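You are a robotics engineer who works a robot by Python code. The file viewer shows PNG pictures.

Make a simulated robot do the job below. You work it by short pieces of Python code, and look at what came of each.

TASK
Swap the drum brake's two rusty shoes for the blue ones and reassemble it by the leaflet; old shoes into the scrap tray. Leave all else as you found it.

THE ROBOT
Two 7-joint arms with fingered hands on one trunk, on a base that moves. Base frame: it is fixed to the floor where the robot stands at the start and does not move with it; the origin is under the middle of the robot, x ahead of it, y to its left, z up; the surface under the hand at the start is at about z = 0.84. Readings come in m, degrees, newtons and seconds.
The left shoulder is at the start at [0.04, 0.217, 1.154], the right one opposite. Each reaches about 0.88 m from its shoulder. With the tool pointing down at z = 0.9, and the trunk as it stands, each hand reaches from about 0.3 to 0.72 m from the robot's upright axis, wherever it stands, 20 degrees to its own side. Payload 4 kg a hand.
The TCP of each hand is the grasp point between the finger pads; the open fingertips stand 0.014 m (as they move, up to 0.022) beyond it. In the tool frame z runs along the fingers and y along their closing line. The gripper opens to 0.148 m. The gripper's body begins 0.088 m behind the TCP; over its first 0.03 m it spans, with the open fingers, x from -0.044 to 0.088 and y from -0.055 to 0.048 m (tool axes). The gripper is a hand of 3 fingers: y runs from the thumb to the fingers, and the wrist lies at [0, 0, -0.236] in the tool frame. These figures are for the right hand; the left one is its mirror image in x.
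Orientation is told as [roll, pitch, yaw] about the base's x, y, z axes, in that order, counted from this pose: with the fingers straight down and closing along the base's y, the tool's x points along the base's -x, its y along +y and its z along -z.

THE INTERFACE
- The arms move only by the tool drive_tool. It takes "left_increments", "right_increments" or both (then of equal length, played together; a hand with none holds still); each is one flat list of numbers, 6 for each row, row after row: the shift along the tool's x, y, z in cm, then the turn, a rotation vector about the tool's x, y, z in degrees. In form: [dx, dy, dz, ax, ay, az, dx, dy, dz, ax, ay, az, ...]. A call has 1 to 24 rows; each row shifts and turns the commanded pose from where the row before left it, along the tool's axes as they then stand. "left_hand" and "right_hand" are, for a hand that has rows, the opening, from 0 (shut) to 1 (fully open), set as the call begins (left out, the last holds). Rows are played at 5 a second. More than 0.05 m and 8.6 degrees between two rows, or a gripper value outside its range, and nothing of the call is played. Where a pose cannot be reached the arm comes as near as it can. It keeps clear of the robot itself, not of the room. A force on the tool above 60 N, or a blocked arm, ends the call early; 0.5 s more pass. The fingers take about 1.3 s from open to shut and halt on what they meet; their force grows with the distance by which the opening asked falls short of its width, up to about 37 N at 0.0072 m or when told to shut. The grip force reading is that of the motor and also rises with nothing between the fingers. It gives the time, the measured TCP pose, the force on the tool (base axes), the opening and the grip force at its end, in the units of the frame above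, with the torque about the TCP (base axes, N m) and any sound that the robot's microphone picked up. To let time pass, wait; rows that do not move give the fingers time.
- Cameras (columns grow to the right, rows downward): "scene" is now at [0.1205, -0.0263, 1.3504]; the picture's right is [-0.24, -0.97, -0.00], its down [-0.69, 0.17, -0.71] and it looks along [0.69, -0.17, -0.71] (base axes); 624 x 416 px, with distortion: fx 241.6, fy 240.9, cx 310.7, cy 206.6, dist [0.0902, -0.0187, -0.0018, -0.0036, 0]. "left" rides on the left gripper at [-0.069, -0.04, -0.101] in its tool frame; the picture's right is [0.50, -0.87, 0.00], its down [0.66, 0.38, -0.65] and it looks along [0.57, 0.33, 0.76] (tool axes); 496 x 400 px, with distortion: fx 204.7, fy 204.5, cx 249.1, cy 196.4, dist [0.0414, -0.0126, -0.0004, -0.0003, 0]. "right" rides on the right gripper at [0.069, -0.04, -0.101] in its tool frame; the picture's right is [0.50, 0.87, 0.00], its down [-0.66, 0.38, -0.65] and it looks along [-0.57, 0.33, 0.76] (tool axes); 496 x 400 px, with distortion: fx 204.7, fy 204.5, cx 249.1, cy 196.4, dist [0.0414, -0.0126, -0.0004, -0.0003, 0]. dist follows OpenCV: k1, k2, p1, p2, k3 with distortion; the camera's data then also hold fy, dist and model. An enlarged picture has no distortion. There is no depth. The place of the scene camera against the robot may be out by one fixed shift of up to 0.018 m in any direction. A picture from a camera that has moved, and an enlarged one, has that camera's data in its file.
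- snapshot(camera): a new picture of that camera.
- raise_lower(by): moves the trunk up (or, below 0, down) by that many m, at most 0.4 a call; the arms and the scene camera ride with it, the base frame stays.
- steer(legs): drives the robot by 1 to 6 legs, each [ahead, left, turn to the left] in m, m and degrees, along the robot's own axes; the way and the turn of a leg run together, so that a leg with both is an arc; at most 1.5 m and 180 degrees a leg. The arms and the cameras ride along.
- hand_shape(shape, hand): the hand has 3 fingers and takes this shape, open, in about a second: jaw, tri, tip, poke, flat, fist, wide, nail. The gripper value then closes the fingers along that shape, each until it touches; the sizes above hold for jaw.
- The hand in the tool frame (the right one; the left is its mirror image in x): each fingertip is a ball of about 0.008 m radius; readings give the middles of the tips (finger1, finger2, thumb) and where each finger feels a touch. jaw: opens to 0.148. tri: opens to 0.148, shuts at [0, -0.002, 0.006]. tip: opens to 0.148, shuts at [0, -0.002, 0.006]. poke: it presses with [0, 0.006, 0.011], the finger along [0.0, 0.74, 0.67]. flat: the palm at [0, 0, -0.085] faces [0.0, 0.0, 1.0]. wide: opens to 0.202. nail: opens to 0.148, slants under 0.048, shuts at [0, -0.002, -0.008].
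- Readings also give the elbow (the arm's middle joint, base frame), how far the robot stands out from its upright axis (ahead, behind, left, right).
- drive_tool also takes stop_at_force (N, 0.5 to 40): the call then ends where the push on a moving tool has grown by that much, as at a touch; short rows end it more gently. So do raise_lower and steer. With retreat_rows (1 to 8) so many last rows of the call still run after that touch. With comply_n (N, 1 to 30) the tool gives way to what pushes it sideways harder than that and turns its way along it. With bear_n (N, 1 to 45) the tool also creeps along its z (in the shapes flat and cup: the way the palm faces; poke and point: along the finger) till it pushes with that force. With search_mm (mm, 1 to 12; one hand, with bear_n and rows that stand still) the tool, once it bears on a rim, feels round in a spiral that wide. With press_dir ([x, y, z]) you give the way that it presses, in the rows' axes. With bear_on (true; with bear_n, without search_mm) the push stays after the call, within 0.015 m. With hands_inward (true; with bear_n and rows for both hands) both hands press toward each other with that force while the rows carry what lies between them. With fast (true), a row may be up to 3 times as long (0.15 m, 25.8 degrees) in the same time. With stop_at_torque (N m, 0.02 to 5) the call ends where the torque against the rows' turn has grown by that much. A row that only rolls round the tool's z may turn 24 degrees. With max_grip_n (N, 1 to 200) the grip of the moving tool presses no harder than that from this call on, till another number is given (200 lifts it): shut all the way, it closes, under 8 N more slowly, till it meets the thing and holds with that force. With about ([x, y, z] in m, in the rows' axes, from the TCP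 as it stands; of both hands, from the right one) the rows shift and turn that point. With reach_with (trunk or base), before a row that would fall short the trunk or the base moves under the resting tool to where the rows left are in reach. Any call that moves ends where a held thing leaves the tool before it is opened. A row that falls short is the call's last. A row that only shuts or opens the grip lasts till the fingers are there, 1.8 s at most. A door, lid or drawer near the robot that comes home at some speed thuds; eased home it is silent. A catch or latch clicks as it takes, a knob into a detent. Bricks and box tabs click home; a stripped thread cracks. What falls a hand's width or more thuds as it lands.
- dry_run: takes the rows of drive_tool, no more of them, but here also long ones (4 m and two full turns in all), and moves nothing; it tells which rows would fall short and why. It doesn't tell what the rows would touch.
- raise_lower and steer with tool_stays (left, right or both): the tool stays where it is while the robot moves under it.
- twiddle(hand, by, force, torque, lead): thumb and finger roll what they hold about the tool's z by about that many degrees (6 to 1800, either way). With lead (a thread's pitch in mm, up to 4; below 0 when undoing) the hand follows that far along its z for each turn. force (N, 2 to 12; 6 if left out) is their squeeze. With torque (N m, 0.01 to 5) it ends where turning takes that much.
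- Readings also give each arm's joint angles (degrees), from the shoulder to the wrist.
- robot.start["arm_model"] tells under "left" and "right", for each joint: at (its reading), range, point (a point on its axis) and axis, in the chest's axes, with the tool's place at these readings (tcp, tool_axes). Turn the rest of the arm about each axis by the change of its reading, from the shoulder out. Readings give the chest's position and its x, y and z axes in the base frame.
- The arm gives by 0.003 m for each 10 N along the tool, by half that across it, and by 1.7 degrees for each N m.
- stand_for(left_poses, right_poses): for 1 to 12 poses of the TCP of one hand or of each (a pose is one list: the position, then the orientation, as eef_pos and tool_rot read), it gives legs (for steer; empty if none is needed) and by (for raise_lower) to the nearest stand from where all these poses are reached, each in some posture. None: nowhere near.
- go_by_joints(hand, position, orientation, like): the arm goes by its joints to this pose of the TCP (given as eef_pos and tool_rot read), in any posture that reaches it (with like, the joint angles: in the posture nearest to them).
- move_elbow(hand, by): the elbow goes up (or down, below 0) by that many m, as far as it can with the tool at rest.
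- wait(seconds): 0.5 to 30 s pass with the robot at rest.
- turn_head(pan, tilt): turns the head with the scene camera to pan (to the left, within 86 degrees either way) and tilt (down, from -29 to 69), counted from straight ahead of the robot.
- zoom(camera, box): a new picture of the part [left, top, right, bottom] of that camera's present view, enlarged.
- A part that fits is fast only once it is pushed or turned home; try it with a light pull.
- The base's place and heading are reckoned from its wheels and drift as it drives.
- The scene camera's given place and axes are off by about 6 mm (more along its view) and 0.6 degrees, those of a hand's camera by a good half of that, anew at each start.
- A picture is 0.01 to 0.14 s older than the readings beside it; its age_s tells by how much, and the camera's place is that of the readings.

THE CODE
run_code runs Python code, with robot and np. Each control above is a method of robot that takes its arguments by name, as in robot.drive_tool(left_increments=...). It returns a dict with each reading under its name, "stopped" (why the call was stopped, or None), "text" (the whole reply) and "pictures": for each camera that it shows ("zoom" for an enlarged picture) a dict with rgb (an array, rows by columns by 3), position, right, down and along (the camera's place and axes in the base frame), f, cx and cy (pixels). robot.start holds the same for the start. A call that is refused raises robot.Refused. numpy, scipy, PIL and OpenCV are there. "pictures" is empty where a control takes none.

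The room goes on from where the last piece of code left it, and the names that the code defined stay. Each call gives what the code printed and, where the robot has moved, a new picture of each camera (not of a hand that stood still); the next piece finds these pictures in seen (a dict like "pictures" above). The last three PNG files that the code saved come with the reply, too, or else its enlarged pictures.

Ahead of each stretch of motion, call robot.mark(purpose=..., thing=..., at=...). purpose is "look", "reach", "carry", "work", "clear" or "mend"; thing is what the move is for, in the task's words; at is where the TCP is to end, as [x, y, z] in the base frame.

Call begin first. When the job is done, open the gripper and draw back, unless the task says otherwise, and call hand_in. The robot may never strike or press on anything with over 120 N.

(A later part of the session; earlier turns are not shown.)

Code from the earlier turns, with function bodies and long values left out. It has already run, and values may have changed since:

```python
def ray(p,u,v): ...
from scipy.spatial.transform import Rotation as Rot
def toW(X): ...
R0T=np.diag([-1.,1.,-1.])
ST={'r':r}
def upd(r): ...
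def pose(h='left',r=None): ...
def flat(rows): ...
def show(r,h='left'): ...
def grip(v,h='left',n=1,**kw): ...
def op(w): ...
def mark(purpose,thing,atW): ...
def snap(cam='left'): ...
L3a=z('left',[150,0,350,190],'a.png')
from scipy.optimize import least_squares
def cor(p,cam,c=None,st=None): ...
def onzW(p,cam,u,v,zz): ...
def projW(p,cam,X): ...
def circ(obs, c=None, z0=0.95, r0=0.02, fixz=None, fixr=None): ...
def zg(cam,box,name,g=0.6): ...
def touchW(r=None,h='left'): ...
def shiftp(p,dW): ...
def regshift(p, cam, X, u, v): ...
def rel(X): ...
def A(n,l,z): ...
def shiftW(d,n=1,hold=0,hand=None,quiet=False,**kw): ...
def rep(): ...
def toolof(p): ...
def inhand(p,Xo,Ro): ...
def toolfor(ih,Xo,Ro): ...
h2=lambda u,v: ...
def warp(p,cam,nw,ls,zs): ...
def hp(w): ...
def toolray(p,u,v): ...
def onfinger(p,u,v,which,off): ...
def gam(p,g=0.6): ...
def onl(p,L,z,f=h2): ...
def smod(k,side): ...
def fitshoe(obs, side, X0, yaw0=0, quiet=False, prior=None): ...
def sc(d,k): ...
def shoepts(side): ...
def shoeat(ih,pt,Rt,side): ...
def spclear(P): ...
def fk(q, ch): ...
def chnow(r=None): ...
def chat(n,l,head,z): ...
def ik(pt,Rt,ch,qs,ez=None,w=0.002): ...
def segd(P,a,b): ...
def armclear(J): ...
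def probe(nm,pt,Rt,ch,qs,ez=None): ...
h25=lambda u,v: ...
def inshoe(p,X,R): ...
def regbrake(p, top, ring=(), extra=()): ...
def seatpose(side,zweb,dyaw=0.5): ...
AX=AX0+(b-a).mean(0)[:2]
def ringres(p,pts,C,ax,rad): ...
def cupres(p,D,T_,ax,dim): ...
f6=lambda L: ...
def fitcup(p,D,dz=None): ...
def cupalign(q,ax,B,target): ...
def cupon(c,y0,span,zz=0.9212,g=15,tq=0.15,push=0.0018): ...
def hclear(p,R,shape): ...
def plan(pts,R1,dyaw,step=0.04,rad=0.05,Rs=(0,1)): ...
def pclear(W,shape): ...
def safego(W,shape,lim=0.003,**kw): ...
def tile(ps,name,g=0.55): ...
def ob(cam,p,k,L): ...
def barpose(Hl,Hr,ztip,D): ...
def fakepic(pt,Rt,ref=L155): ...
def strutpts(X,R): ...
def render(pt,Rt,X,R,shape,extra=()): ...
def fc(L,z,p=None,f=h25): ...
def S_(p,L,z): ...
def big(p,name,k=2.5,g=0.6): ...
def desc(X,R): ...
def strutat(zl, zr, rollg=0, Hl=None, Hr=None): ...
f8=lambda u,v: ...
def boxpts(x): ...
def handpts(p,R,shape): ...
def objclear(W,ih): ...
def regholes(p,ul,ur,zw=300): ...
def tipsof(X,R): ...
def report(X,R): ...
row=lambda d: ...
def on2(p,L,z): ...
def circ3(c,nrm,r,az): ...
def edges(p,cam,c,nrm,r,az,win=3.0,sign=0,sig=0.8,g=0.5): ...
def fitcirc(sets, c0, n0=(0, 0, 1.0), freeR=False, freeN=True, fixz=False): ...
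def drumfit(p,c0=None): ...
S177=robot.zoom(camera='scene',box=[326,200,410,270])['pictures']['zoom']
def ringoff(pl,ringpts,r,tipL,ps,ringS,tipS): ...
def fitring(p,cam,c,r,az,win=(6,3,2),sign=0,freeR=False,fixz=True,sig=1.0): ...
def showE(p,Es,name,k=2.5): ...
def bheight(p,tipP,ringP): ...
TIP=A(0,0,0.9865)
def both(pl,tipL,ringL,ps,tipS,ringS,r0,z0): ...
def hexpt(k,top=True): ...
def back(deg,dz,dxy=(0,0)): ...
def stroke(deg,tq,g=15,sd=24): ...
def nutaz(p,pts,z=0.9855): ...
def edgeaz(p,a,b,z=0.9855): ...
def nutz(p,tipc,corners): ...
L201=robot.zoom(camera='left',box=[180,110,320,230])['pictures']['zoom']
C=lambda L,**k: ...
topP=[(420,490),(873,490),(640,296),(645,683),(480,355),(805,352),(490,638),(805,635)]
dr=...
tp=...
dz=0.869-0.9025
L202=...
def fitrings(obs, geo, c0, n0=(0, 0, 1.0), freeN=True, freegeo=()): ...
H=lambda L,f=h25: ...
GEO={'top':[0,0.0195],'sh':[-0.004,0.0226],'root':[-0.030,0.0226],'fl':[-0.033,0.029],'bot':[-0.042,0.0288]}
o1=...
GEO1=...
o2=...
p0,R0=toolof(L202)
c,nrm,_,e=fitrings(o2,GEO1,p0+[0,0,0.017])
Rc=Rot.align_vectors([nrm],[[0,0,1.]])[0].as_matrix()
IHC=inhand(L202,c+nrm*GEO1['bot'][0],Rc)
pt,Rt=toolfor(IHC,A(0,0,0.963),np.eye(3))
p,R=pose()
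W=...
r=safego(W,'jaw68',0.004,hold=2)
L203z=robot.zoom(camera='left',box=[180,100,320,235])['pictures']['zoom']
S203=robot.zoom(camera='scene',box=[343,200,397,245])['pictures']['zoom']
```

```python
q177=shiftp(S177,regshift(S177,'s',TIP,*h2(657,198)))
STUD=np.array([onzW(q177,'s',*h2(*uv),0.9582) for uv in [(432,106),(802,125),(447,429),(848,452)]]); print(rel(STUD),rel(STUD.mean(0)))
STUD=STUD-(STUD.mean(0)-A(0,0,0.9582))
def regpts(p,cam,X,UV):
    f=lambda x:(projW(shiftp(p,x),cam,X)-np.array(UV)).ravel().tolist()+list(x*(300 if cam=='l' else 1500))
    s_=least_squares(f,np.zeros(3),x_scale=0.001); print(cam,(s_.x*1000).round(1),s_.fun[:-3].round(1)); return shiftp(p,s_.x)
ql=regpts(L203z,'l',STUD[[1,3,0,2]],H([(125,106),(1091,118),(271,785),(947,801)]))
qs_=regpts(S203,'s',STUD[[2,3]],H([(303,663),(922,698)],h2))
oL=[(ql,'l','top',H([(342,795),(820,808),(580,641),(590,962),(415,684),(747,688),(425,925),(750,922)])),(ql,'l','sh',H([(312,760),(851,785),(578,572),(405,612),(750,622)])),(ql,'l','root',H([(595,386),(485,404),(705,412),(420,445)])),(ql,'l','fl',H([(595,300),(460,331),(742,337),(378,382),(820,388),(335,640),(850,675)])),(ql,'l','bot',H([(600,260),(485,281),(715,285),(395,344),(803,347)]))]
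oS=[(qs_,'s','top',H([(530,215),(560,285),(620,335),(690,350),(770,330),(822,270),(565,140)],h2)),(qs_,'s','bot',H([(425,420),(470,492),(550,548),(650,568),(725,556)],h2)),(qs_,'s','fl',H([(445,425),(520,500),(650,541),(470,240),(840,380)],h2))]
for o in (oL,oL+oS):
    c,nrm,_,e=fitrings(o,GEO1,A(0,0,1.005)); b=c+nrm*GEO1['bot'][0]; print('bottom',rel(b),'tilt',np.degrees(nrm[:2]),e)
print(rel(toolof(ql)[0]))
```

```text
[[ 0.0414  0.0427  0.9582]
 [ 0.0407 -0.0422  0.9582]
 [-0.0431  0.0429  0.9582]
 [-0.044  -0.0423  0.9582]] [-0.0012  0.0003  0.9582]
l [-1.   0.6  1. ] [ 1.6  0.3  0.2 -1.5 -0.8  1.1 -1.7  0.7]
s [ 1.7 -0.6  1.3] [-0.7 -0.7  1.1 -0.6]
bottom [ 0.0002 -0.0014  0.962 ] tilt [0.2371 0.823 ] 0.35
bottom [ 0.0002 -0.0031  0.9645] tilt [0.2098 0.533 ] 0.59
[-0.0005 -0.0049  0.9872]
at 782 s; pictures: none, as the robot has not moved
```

```python
shP=H([(505,220),(840,262),(520,290),(585,352),(690,385),(780,367),(828,315),(530,155),(600,113)],h2)
for z in (0.999,1.000,1.001,1.002): c=circ([('s',qs_,shP)],fixz=z); print(z,c['r'],((c['c']-AX)*1000).round(1),c['rms'])
hs=circ([('s',qs_,H([(411,435),(440,508),(510,565),(598,586),(670,575)],h2))],fixz=0.9533,fixr=0.0247); print('hub step',(hs['c']-AX)*1000,hs['rms'])
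hb=circ([('s',qs_,H([(392,490),(420,570),(490,622),(580,641),(670,615),(718,565)],h2))],fixz=0.9338); print('hub base',(hb['c']-AX)*1000,hb['r'],hb['rms'])
hb=circ([('l',ql,H([(425,305),(500,235),(615,202),(740,240),(815,340)]))],fixz=0.9338); print('hub base hand',(hb['c']-AX)*1000,hb['r'],hb['rms'])
```

```text
0.999 0.0227 [ 2.9 -4. ] 0.16
1.0 0.0227 [ 2.3 -3.7] 0.16
1.001 0.0226 [ 1.6 -3.5] 0.16
1.002 0.0226 [ 0.9 -3.2] 0.16
hub step [-0.2913 -0.0278] 0.11
hub base [ 1.4942 -0.1951] 0.0247 0.3
hub base hand [-0.2402  1.1187] 0.0248 0.18
at 782 s; pictures: none, as the robot has not moved
```

```python
mark('work','dust cap',A(0,0,0.977))
p,R=pose()
r=upd(robot.drive_tool(left_increments=flat([row([-0.0003,0.0028,-0.0003]),[0]*6]+[row([0,0,-0.002])]*8+[[0]*6]),stop_at_force=7)); show(r); rep()
L204z=robot.zoom(camera='left',box=[180,100,320,235])['pictures']['zoom']; big(L204z,'a.png',2.5,0.5)
S204=robot.zoom(camera='scene',box=[343,200,397,245])['pictures']['zoom']; big(S204,'b.png',2,0.5)
```

```text
left t 784.4 W [ 0.5876 -0.0047  0.9742] rpy [  3.    0.2 -60.1] F [-0.3 -0.7 -2.2] M [ 0.22 -0.13  0.01] w 0.0429 g 37.3 stop stopped in row 11 (left hand): the force on the tool changed by as much as was asked; the commanded pose now lies on the row's line, as far along as the tool got
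    {'left_touch': [[-0.0212, 0.018, 0.0139], [0.0276, 0.0135, 0.0144], [0.0006, -0.0228, 0.0079]], "left joints allow a turn about the tool's z of": [130.0, -260.0], 'heard': 'snap', 'stops so far': '1, the hardest at 61 N', 'stopped in row 11 (left hand)': "the force on the tool changed by as much as was asked; the commanded pose now lies on the row's line, as far along as the tool got"}
tips [[0.0258, -0.0136, 0.969], [-0.0017, 0.0301, 0.97], [-0.0226, -0.0132, 0.9691]] touch [[0.0262, -0.0097, 0.9612], [-0.002, 0.0304, 0.9606], [-0.0202, -0.0112, 0.9651]]
at 784 s; pictures: scene, left, a.png, b.png
```

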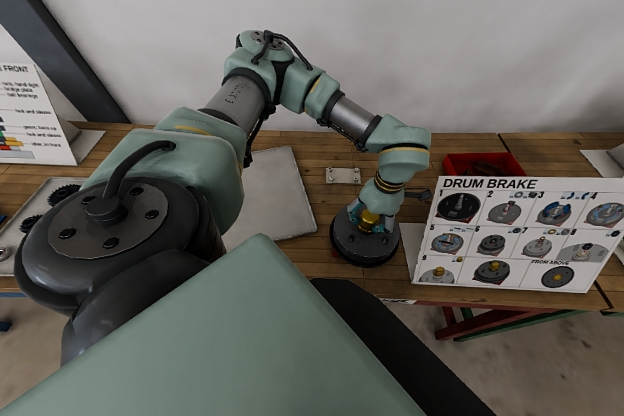

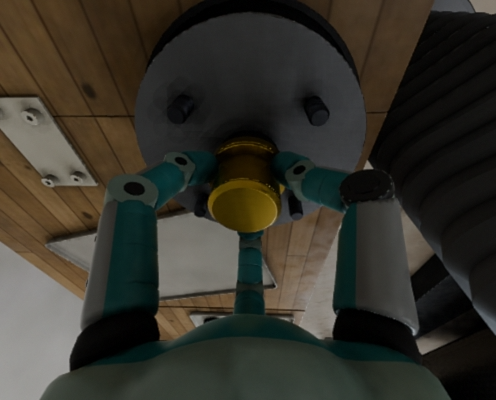

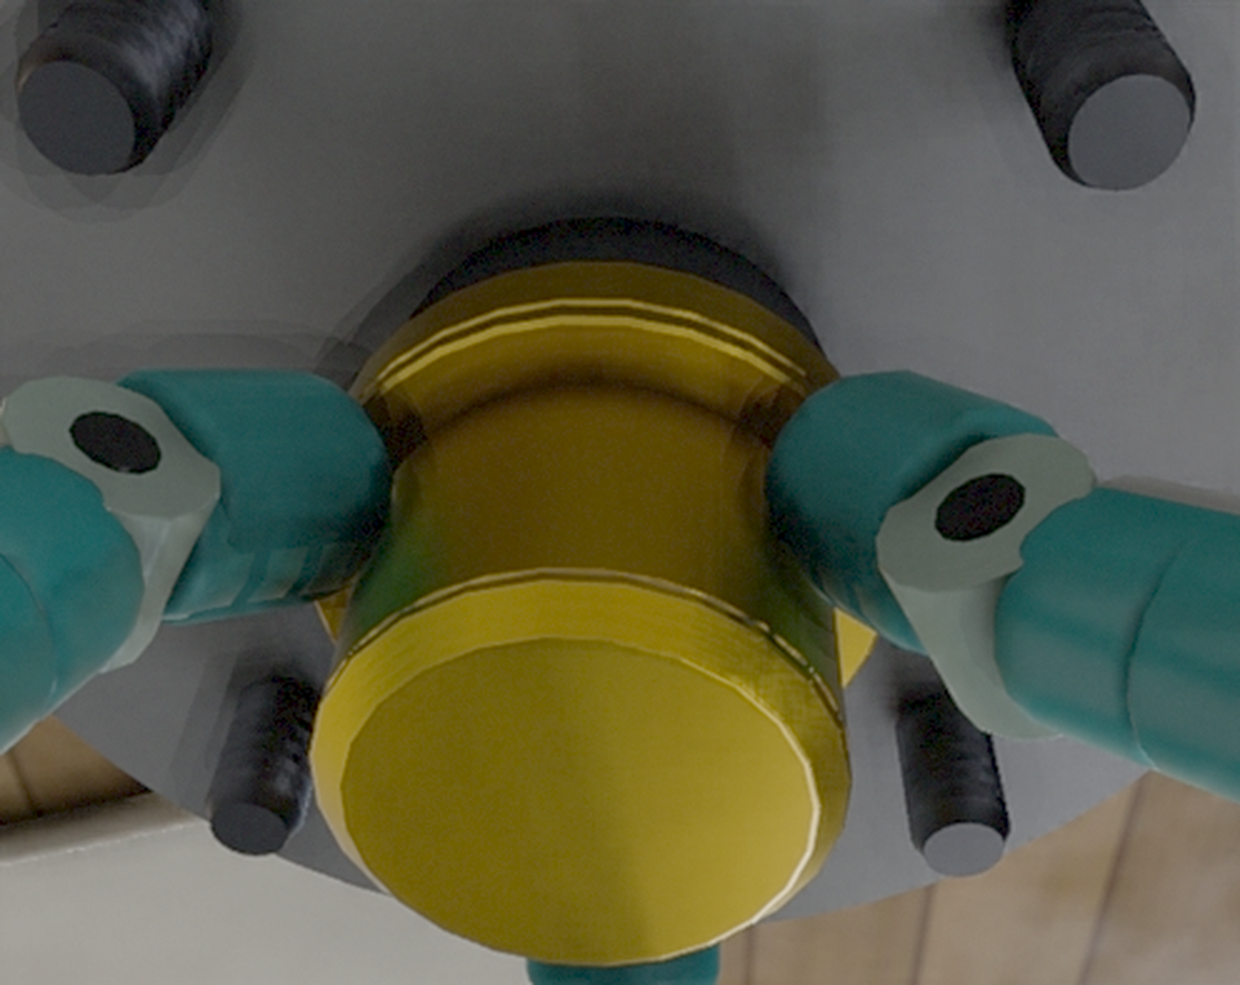

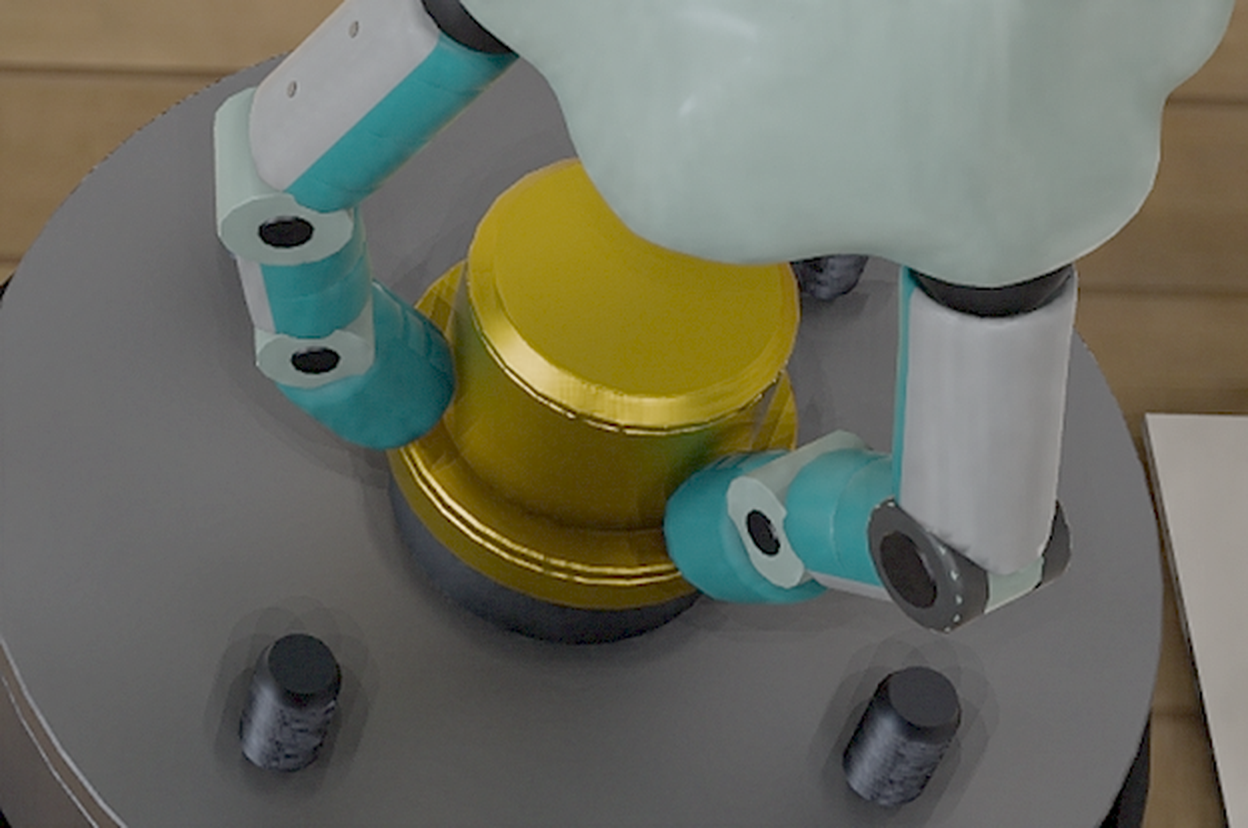

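```python
import inspect
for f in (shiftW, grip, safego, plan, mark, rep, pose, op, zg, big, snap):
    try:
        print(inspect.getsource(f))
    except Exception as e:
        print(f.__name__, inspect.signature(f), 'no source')
print(pose())
zg('scene',[326,200,410,270],'z_scene',1.0)
```

```text
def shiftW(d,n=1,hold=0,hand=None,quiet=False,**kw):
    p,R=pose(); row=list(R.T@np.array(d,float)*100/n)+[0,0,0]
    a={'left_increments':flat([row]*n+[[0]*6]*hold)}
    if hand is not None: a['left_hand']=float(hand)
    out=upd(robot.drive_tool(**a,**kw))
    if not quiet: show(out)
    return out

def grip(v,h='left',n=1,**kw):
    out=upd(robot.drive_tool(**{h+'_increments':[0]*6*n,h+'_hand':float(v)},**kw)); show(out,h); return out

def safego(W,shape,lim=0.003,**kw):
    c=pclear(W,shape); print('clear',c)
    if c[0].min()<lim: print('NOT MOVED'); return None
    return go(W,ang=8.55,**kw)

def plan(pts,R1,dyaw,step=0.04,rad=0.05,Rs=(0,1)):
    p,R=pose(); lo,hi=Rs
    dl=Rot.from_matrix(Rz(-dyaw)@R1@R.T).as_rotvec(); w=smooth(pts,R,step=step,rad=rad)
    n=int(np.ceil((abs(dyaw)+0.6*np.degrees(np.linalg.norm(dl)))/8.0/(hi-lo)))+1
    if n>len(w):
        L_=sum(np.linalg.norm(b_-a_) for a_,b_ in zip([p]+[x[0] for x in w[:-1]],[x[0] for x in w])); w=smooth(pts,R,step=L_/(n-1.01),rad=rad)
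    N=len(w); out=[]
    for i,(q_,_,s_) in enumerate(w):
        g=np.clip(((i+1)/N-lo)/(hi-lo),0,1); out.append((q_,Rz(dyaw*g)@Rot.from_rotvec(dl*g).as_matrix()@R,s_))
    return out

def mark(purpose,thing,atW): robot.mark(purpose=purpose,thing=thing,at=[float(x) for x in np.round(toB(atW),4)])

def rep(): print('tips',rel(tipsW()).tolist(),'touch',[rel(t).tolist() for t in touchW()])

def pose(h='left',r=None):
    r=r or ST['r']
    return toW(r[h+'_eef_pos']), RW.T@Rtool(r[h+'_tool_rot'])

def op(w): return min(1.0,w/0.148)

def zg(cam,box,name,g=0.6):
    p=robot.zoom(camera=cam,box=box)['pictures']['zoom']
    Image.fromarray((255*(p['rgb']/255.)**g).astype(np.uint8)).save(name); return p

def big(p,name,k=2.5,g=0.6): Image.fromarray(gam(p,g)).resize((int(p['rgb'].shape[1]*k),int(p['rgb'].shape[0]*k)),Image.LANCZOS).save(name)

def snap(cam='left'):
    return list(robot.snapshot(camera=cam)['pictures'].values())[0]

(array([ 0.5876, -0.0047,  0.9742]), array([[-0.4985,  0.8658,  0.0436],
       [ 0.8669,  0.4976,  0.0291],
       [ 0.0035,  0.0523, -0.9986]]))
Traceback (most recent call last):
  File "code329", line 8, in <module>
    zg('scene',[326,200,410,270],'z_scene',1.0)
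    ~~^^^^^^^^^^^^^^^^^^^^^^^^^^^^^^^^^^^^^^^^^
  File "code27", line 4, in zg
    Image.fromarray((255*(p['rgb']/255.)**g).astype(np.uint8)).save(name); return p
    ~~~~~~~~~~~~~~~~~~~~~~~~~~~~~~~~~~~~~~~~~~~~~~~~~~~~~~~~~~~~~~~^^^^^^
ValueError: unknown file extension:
at 784 s; pictures: 1055_zoom.png
```

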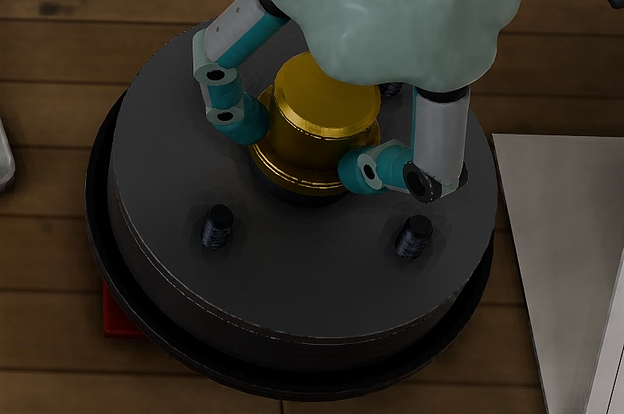

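```python
p1=zg('scene',[345,202,393,240],'z_scene.png',0.6)
p2=snap('left'); big(p2,'z_left.png',2.0,0.6)
print(ST['r']['left_force'] if 'left_force' in ST['r'] else list(ST['r'].keys()))
rep()
```

```text
['stopped', 'text', 't', 'left_eef_pos', 'left_tool_rot', 'left_ft_force', 'left_moment', 'left_width', 'left_gripper_force', 'left_shape', 'left_fingertips', 'left_touch', 'left_joint angles', 'left_elbow', 'right_eef_pos', 'right_tool_rot', 'right_ft_force', 'right_moment', 'right_width', 'right_gripper_force', 'right_shape', 'right_fingertips', 'right_joint angles', 'right_elbow', "left joints allow a turn about the tool's z of", 'trunk travel left (down, up)', 'robot x, y, heading', 'stands out', 'chest position', 'chest axes', 'head pan, tilt', 'heard', 'stops so far', 'stopped in row 11 (left hand)', 'pictures']
tips [[0.0258, -0.0136, 0.969], [-0.0017, 0.0301, 0.97], [-0.0226, -0.0132, 0.9691]] touch [[0.0262, -0.0097, 0.9612], [-0.002, 0.0304, 0.9606], [-0.0202, -0.0112, 0.9651]]
at 784 s; pictures: z_scene.png, z_left.png
```

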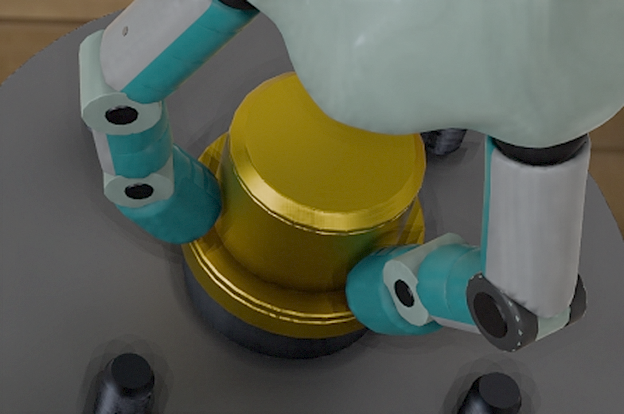

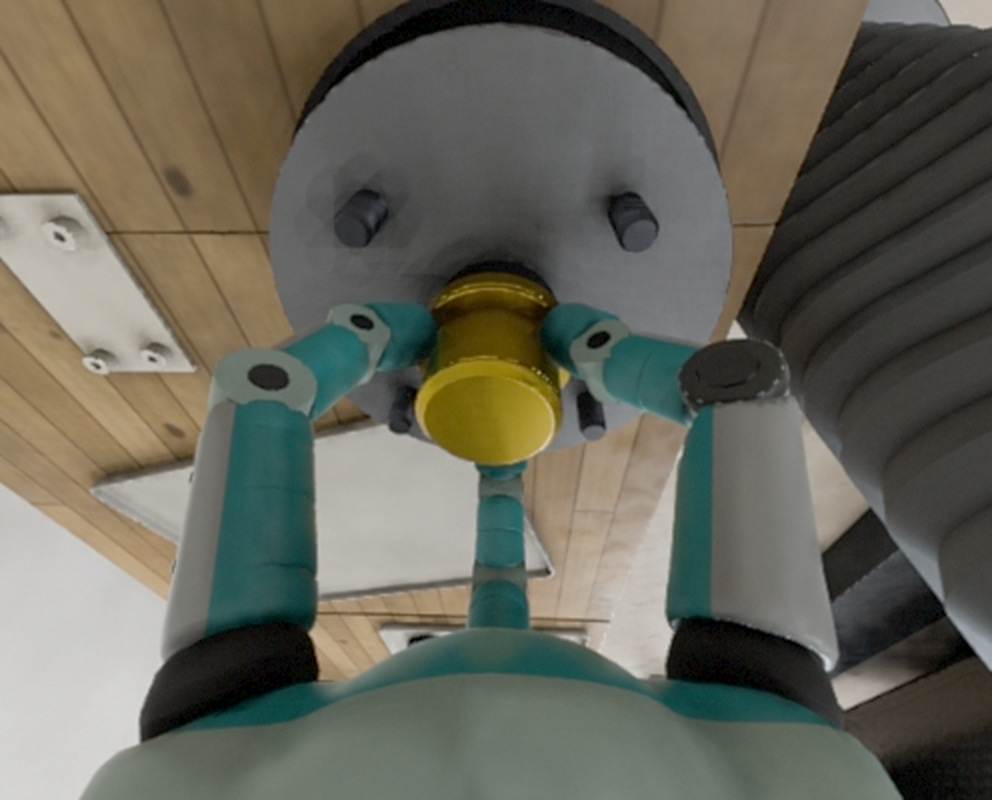

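```python
p,R=pose()
mark('work','dust cap',[p[0],p[1],p[2]-0.001])
o=shiftW([0,0,-0.005],n=3,hold=0,stop_at_force=14)
print(o.get('heard'))
```

```text
left t 785.2 W [ 0.5875 -0.0048  0.9741] rpy [  3.    0.1 -60.1] F [1.8 2.4 8.9] M [ 0.37 -0.24 -0.03] w 0.0429 g 37.1 stop None
    {'left_touch': [[-0.0216, 0.0177, 0.0144], [0.027, 0.013, 0.0159], [0.0013, -0.0227, 0.0083]], "left joints allow a turn about the tool's z of": [130.0, -260.0], 'stops so far': '1, the hardest at 61 N'}
None
at 785 s; pictures: scene
```

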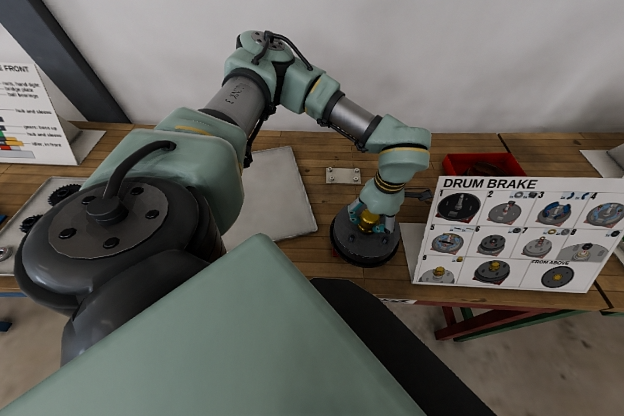

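```python
o=shiftW([0,0,0.006],n=3,hold=2)
print(o.get('heard'))
```

```text
left t 786.3 W [ 0.5878 -0.0048  0.9742] rpy [  2.8   0.2 -60.2] F [-0.1  0.1 -1.8] M [ 0.24 -0.17 -0.01] w 0.0427 g 37.3 stop None
    {'left_mean force': [0.38, 1.23, -1.79], 'left_touch': [[-0.0212, 0.0172, 0.014], [0.027, 0.0136, 0.0136], [0.0, -0.0232, 0.0079]], 'right_mean force': [-0.05, -0.22, -0.59], "left joints allow a turn about the tool's z of": [130.0, -260.0], 'stops so far': '1, the hardest at 61 N'}
None
at 786 s; pictures: scene
```

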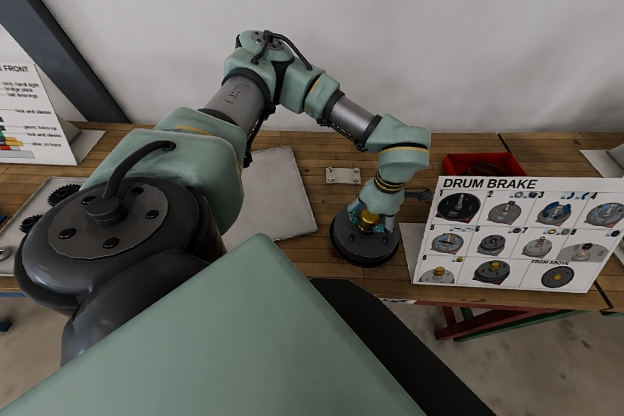

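```python
o=shiftW([0,0,0.0015],n=1,hold=2)
print(o.get('heard'))
```

```text
left t 787.0 W [ 0.5878 -0.0046  0.9743] rpy [  2.8   0.2 -60.1] F [ 0.4  0.4 -7.8] M [ 0.16 -0.13  0.01] w 0.0427 g 37.1 stop None
    {'left_mean force': [0.51, 0.93, -7.24], 'left_touch': [[-0.0219, 0.0176, 0.0137], [0.0264, 0.0126, 0.014], [0.0002, -0.0234, 0.0076]], 'right_mean force': [0.18, 0.03, -0.16], "left joints allow a turn about the tool's z of": [130.0, -260.0], 'stops so far': '1, the hardest at 61 N'}
None
at 787 s; pictures: scene
```

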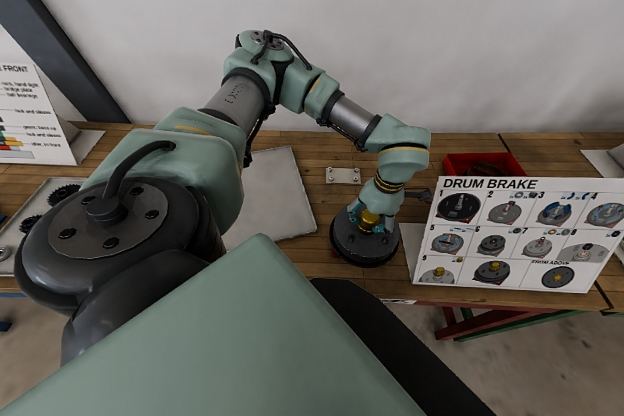

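```python
p,R=pose()
pts=[np.array([p[0],p[1],1.045]),np.array([0.56,0.17,1.09])]
Wp=plan(pts,R,0,step=0.03,rad=0.02)
for w in Wp: print(np.round(w[0],4))
print(pclear(Wp,'jaw68'))
```

```text
[ 0.5878 -0.0046  0.9894]
[ 0.5878 -0.0046  1.017 ]
[0.5868 0.0017 1.0429]
[0.5829 0.0265 1.053 ]
[0.5787 0.0528 1.0598]
[0.5745 0.0791 1.0666]
[0.5703 0.1055 1.0734]
[0.5661 0.1318 1.0802]
[0.5619 0.1581 1.0869]
[0.56 0.17 1.09]
(array([0.0241, 0.0245]), array([0, 0]), 10)
at 787 s; pictures: none, as the robot has not moved
```

```python
mark('clear','dust cap',[0.56,0.17,1.09])
o=grip(op(0.068)); print(o.get('heard')); rep()
if not touchW() or len(touchW())==0:
    p,R=pose()
    pts=[np.array([p[0],p[1],1.05]),np.array([0.56,0.17,1.09])]
    Wp=plan(pts,R,0,step=0.03,rad=0.02)
    o=safego(Wp,'jaw68'); print(o.get('heard'))
```

```text
left t 789.0 W [ 0.5872 -0.005   0.9747] rpy [  2.9   0.2 -60.2] F [ 0.3 -0.1  0. ] M [ 0.03 -0.02  0.  ] w 0.0694 g 0.1 stop None
    {'left_mean force': [0.66, 0.35, -0.28], 'right_mean force': [0.03, -0.09, 0.07], "left joints allow a turn about the tool's z of": [130.0, -260.0], 'stops so far': '1, the hardest at 61 N'}
None
tips [[0.0356, -0.0225, 0.9697], [-0.0008, 0.0411, 0.9699], [-0.0374, -0.022, 0.9668]] touch []
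clear (array([0.0237, 0.0249]), array([0, 0]), 10)
left t 791.3 W [0.5683 0.1383 1.0858] rpy [  2.3   0.5 -60.2] F [ 0.2 -0.4  0.2] M [-0.01 -0.01  0.03] w 0.0687 g 0.0 stop None
    {'left hand out of reach, approached as far as the arm can': 'row 9 (row 9: joint 4 at its end (1 is at the shoulder); short by 0.02 m and 0.0 degrees)', "left joints allow a turn about the tool's z of": [110.0, -270.0], 'stops so far': '1, the hardest at 61 N'}
None
at 791 s; pictures: scene, left
```

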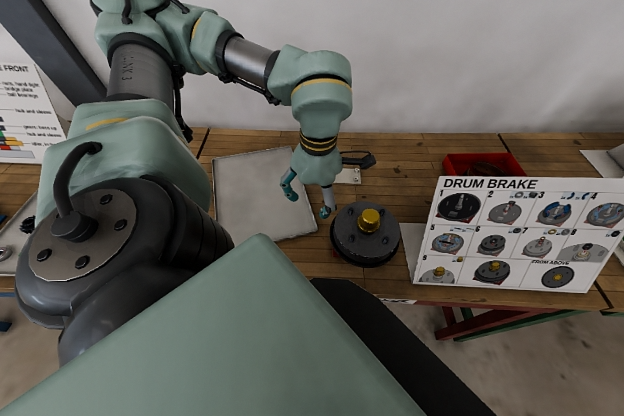

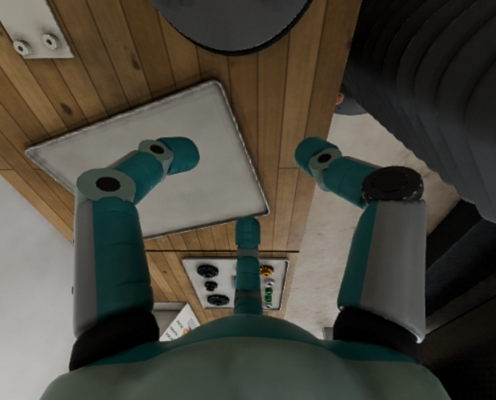

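```python
a=zg('scene',[318,195,414,272],'f_brake.png',0.6)
b=zg('scene',[435,140,535,190],'f_scrap.png',0.6)
c=zg('scene',[405,170,624,300],'f_leaf.png',0.9)
```

```text
at 791 s; pictures: f_brake.png, f_scrap.png, f_leaf.png
```

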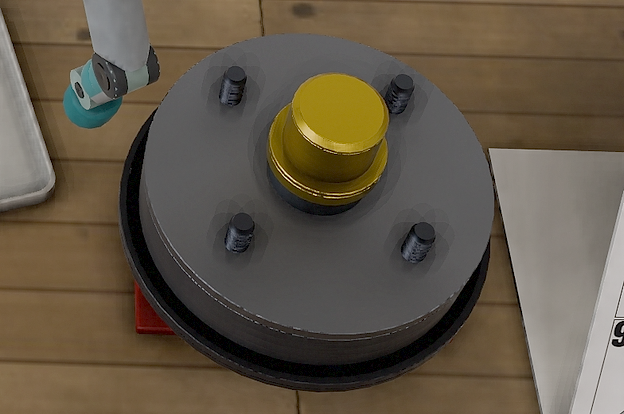

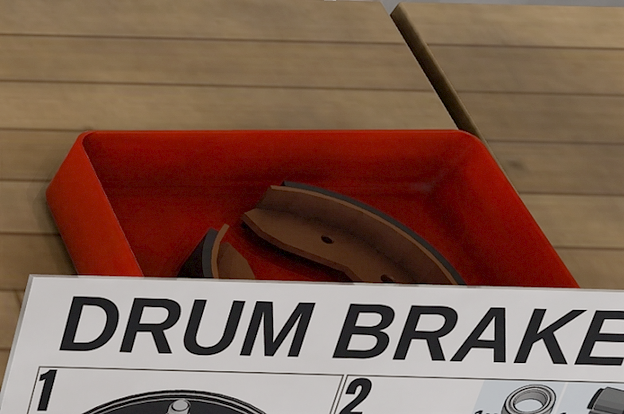

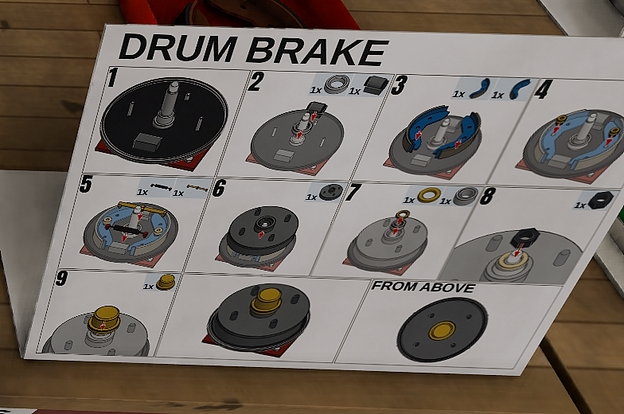

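```python
print(STUD); print(GEO1)
a=zg('scene',[340,200,400,252],'f_cap.png',0.6); print(a['rgb'].shape)
```

```text
[[ 0.6308  0.0384  0.9582]
 [ 0.6301 -0.0465  0.9582]
 [ 0.5463  0.0385  0.9582]
 [ 0.5454 -0.0466  0.9582]]
{'top': [0, np.float64(0.0198)], 'sh': [np.float64(-0.0044), 0.0226], 'root': [np.float64(-0.0317), 0.0226], 'fl': [np.float64(-0.0343), np.float64(0.0289)], 'bot': [np.float64(-0.0425), 0.0288]}
(414, 624, 3)
at 791 s; pictures: f_cap.png
```

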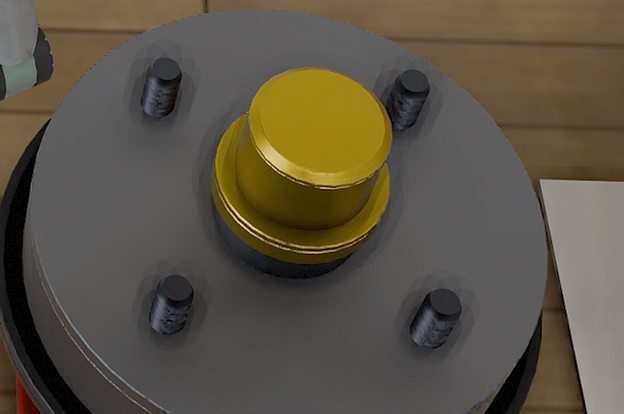

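```python
uv=[(165,69),(413,81),(175,288),(444,302)]
ar=regpts(a,'s',STUD,uv)
top=[(261,118),(272,91),(320,69),(365,90),(383,127),(368,160),(322,172),(280,156)]
sh=[(249,126),(262,160),(290,180),(322,186),(360,178),(385,157),(392,130)]
print('on axis',circ([('s',ar,top)],c=np.array([0.5882,-0.0041]),z0=0.993,r0=0.02))
print('free   ',circ([('s',ar,top)],z0=0.993,r0=0.02,fixr=0.0198))
print('shoulder on axis',circ([('s',ar,sh)],c=np.array([0.5882,-0.0041]),z0=0.99,r0=0.0226))
bot=[(222,222),(245,246),(272,259),(300,264),(330,260),(356,248)]
print('bottom on axis',circ([('s',ar,bot)],c=np.array([0.5882,-0.0041]),z0=0.95,r0=0.0288,fixr=0.0288))
```

```text
s [ 1.7 -0.6  1.1] [-0.3  0.1  0.6  0.7 -0.3 -1.8  0.4 -0.4]
on axis {'z': np.float64(0.9945), 'r': np.float64(0.0192), 'c': array([ 0.5882, -0.0041]), 'rms': np.float64(0.63)}
free    {'z': np.float64(0.9796), 'r': 0.0198, 'c': array([ 0.598 , -0.0084]), 'rms': np.float64(0.52)}
shoulder on axis {'z': np.float64(0.9911), 'r': np.float64(0.0226), 'c': array([ 0.5882, -0.0041]), 'rms': np.float64(0.54)}
bottom on axis {'z': np.float64(0.953), 'r': 0.0288, 'c': array([ 0.5882, -0.0041]), 'rms': np.float64(0.48)}
at 791 s; pictures: none, as the robot has not moved
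```

Request:
hand_in()

```text
Handed in.
```

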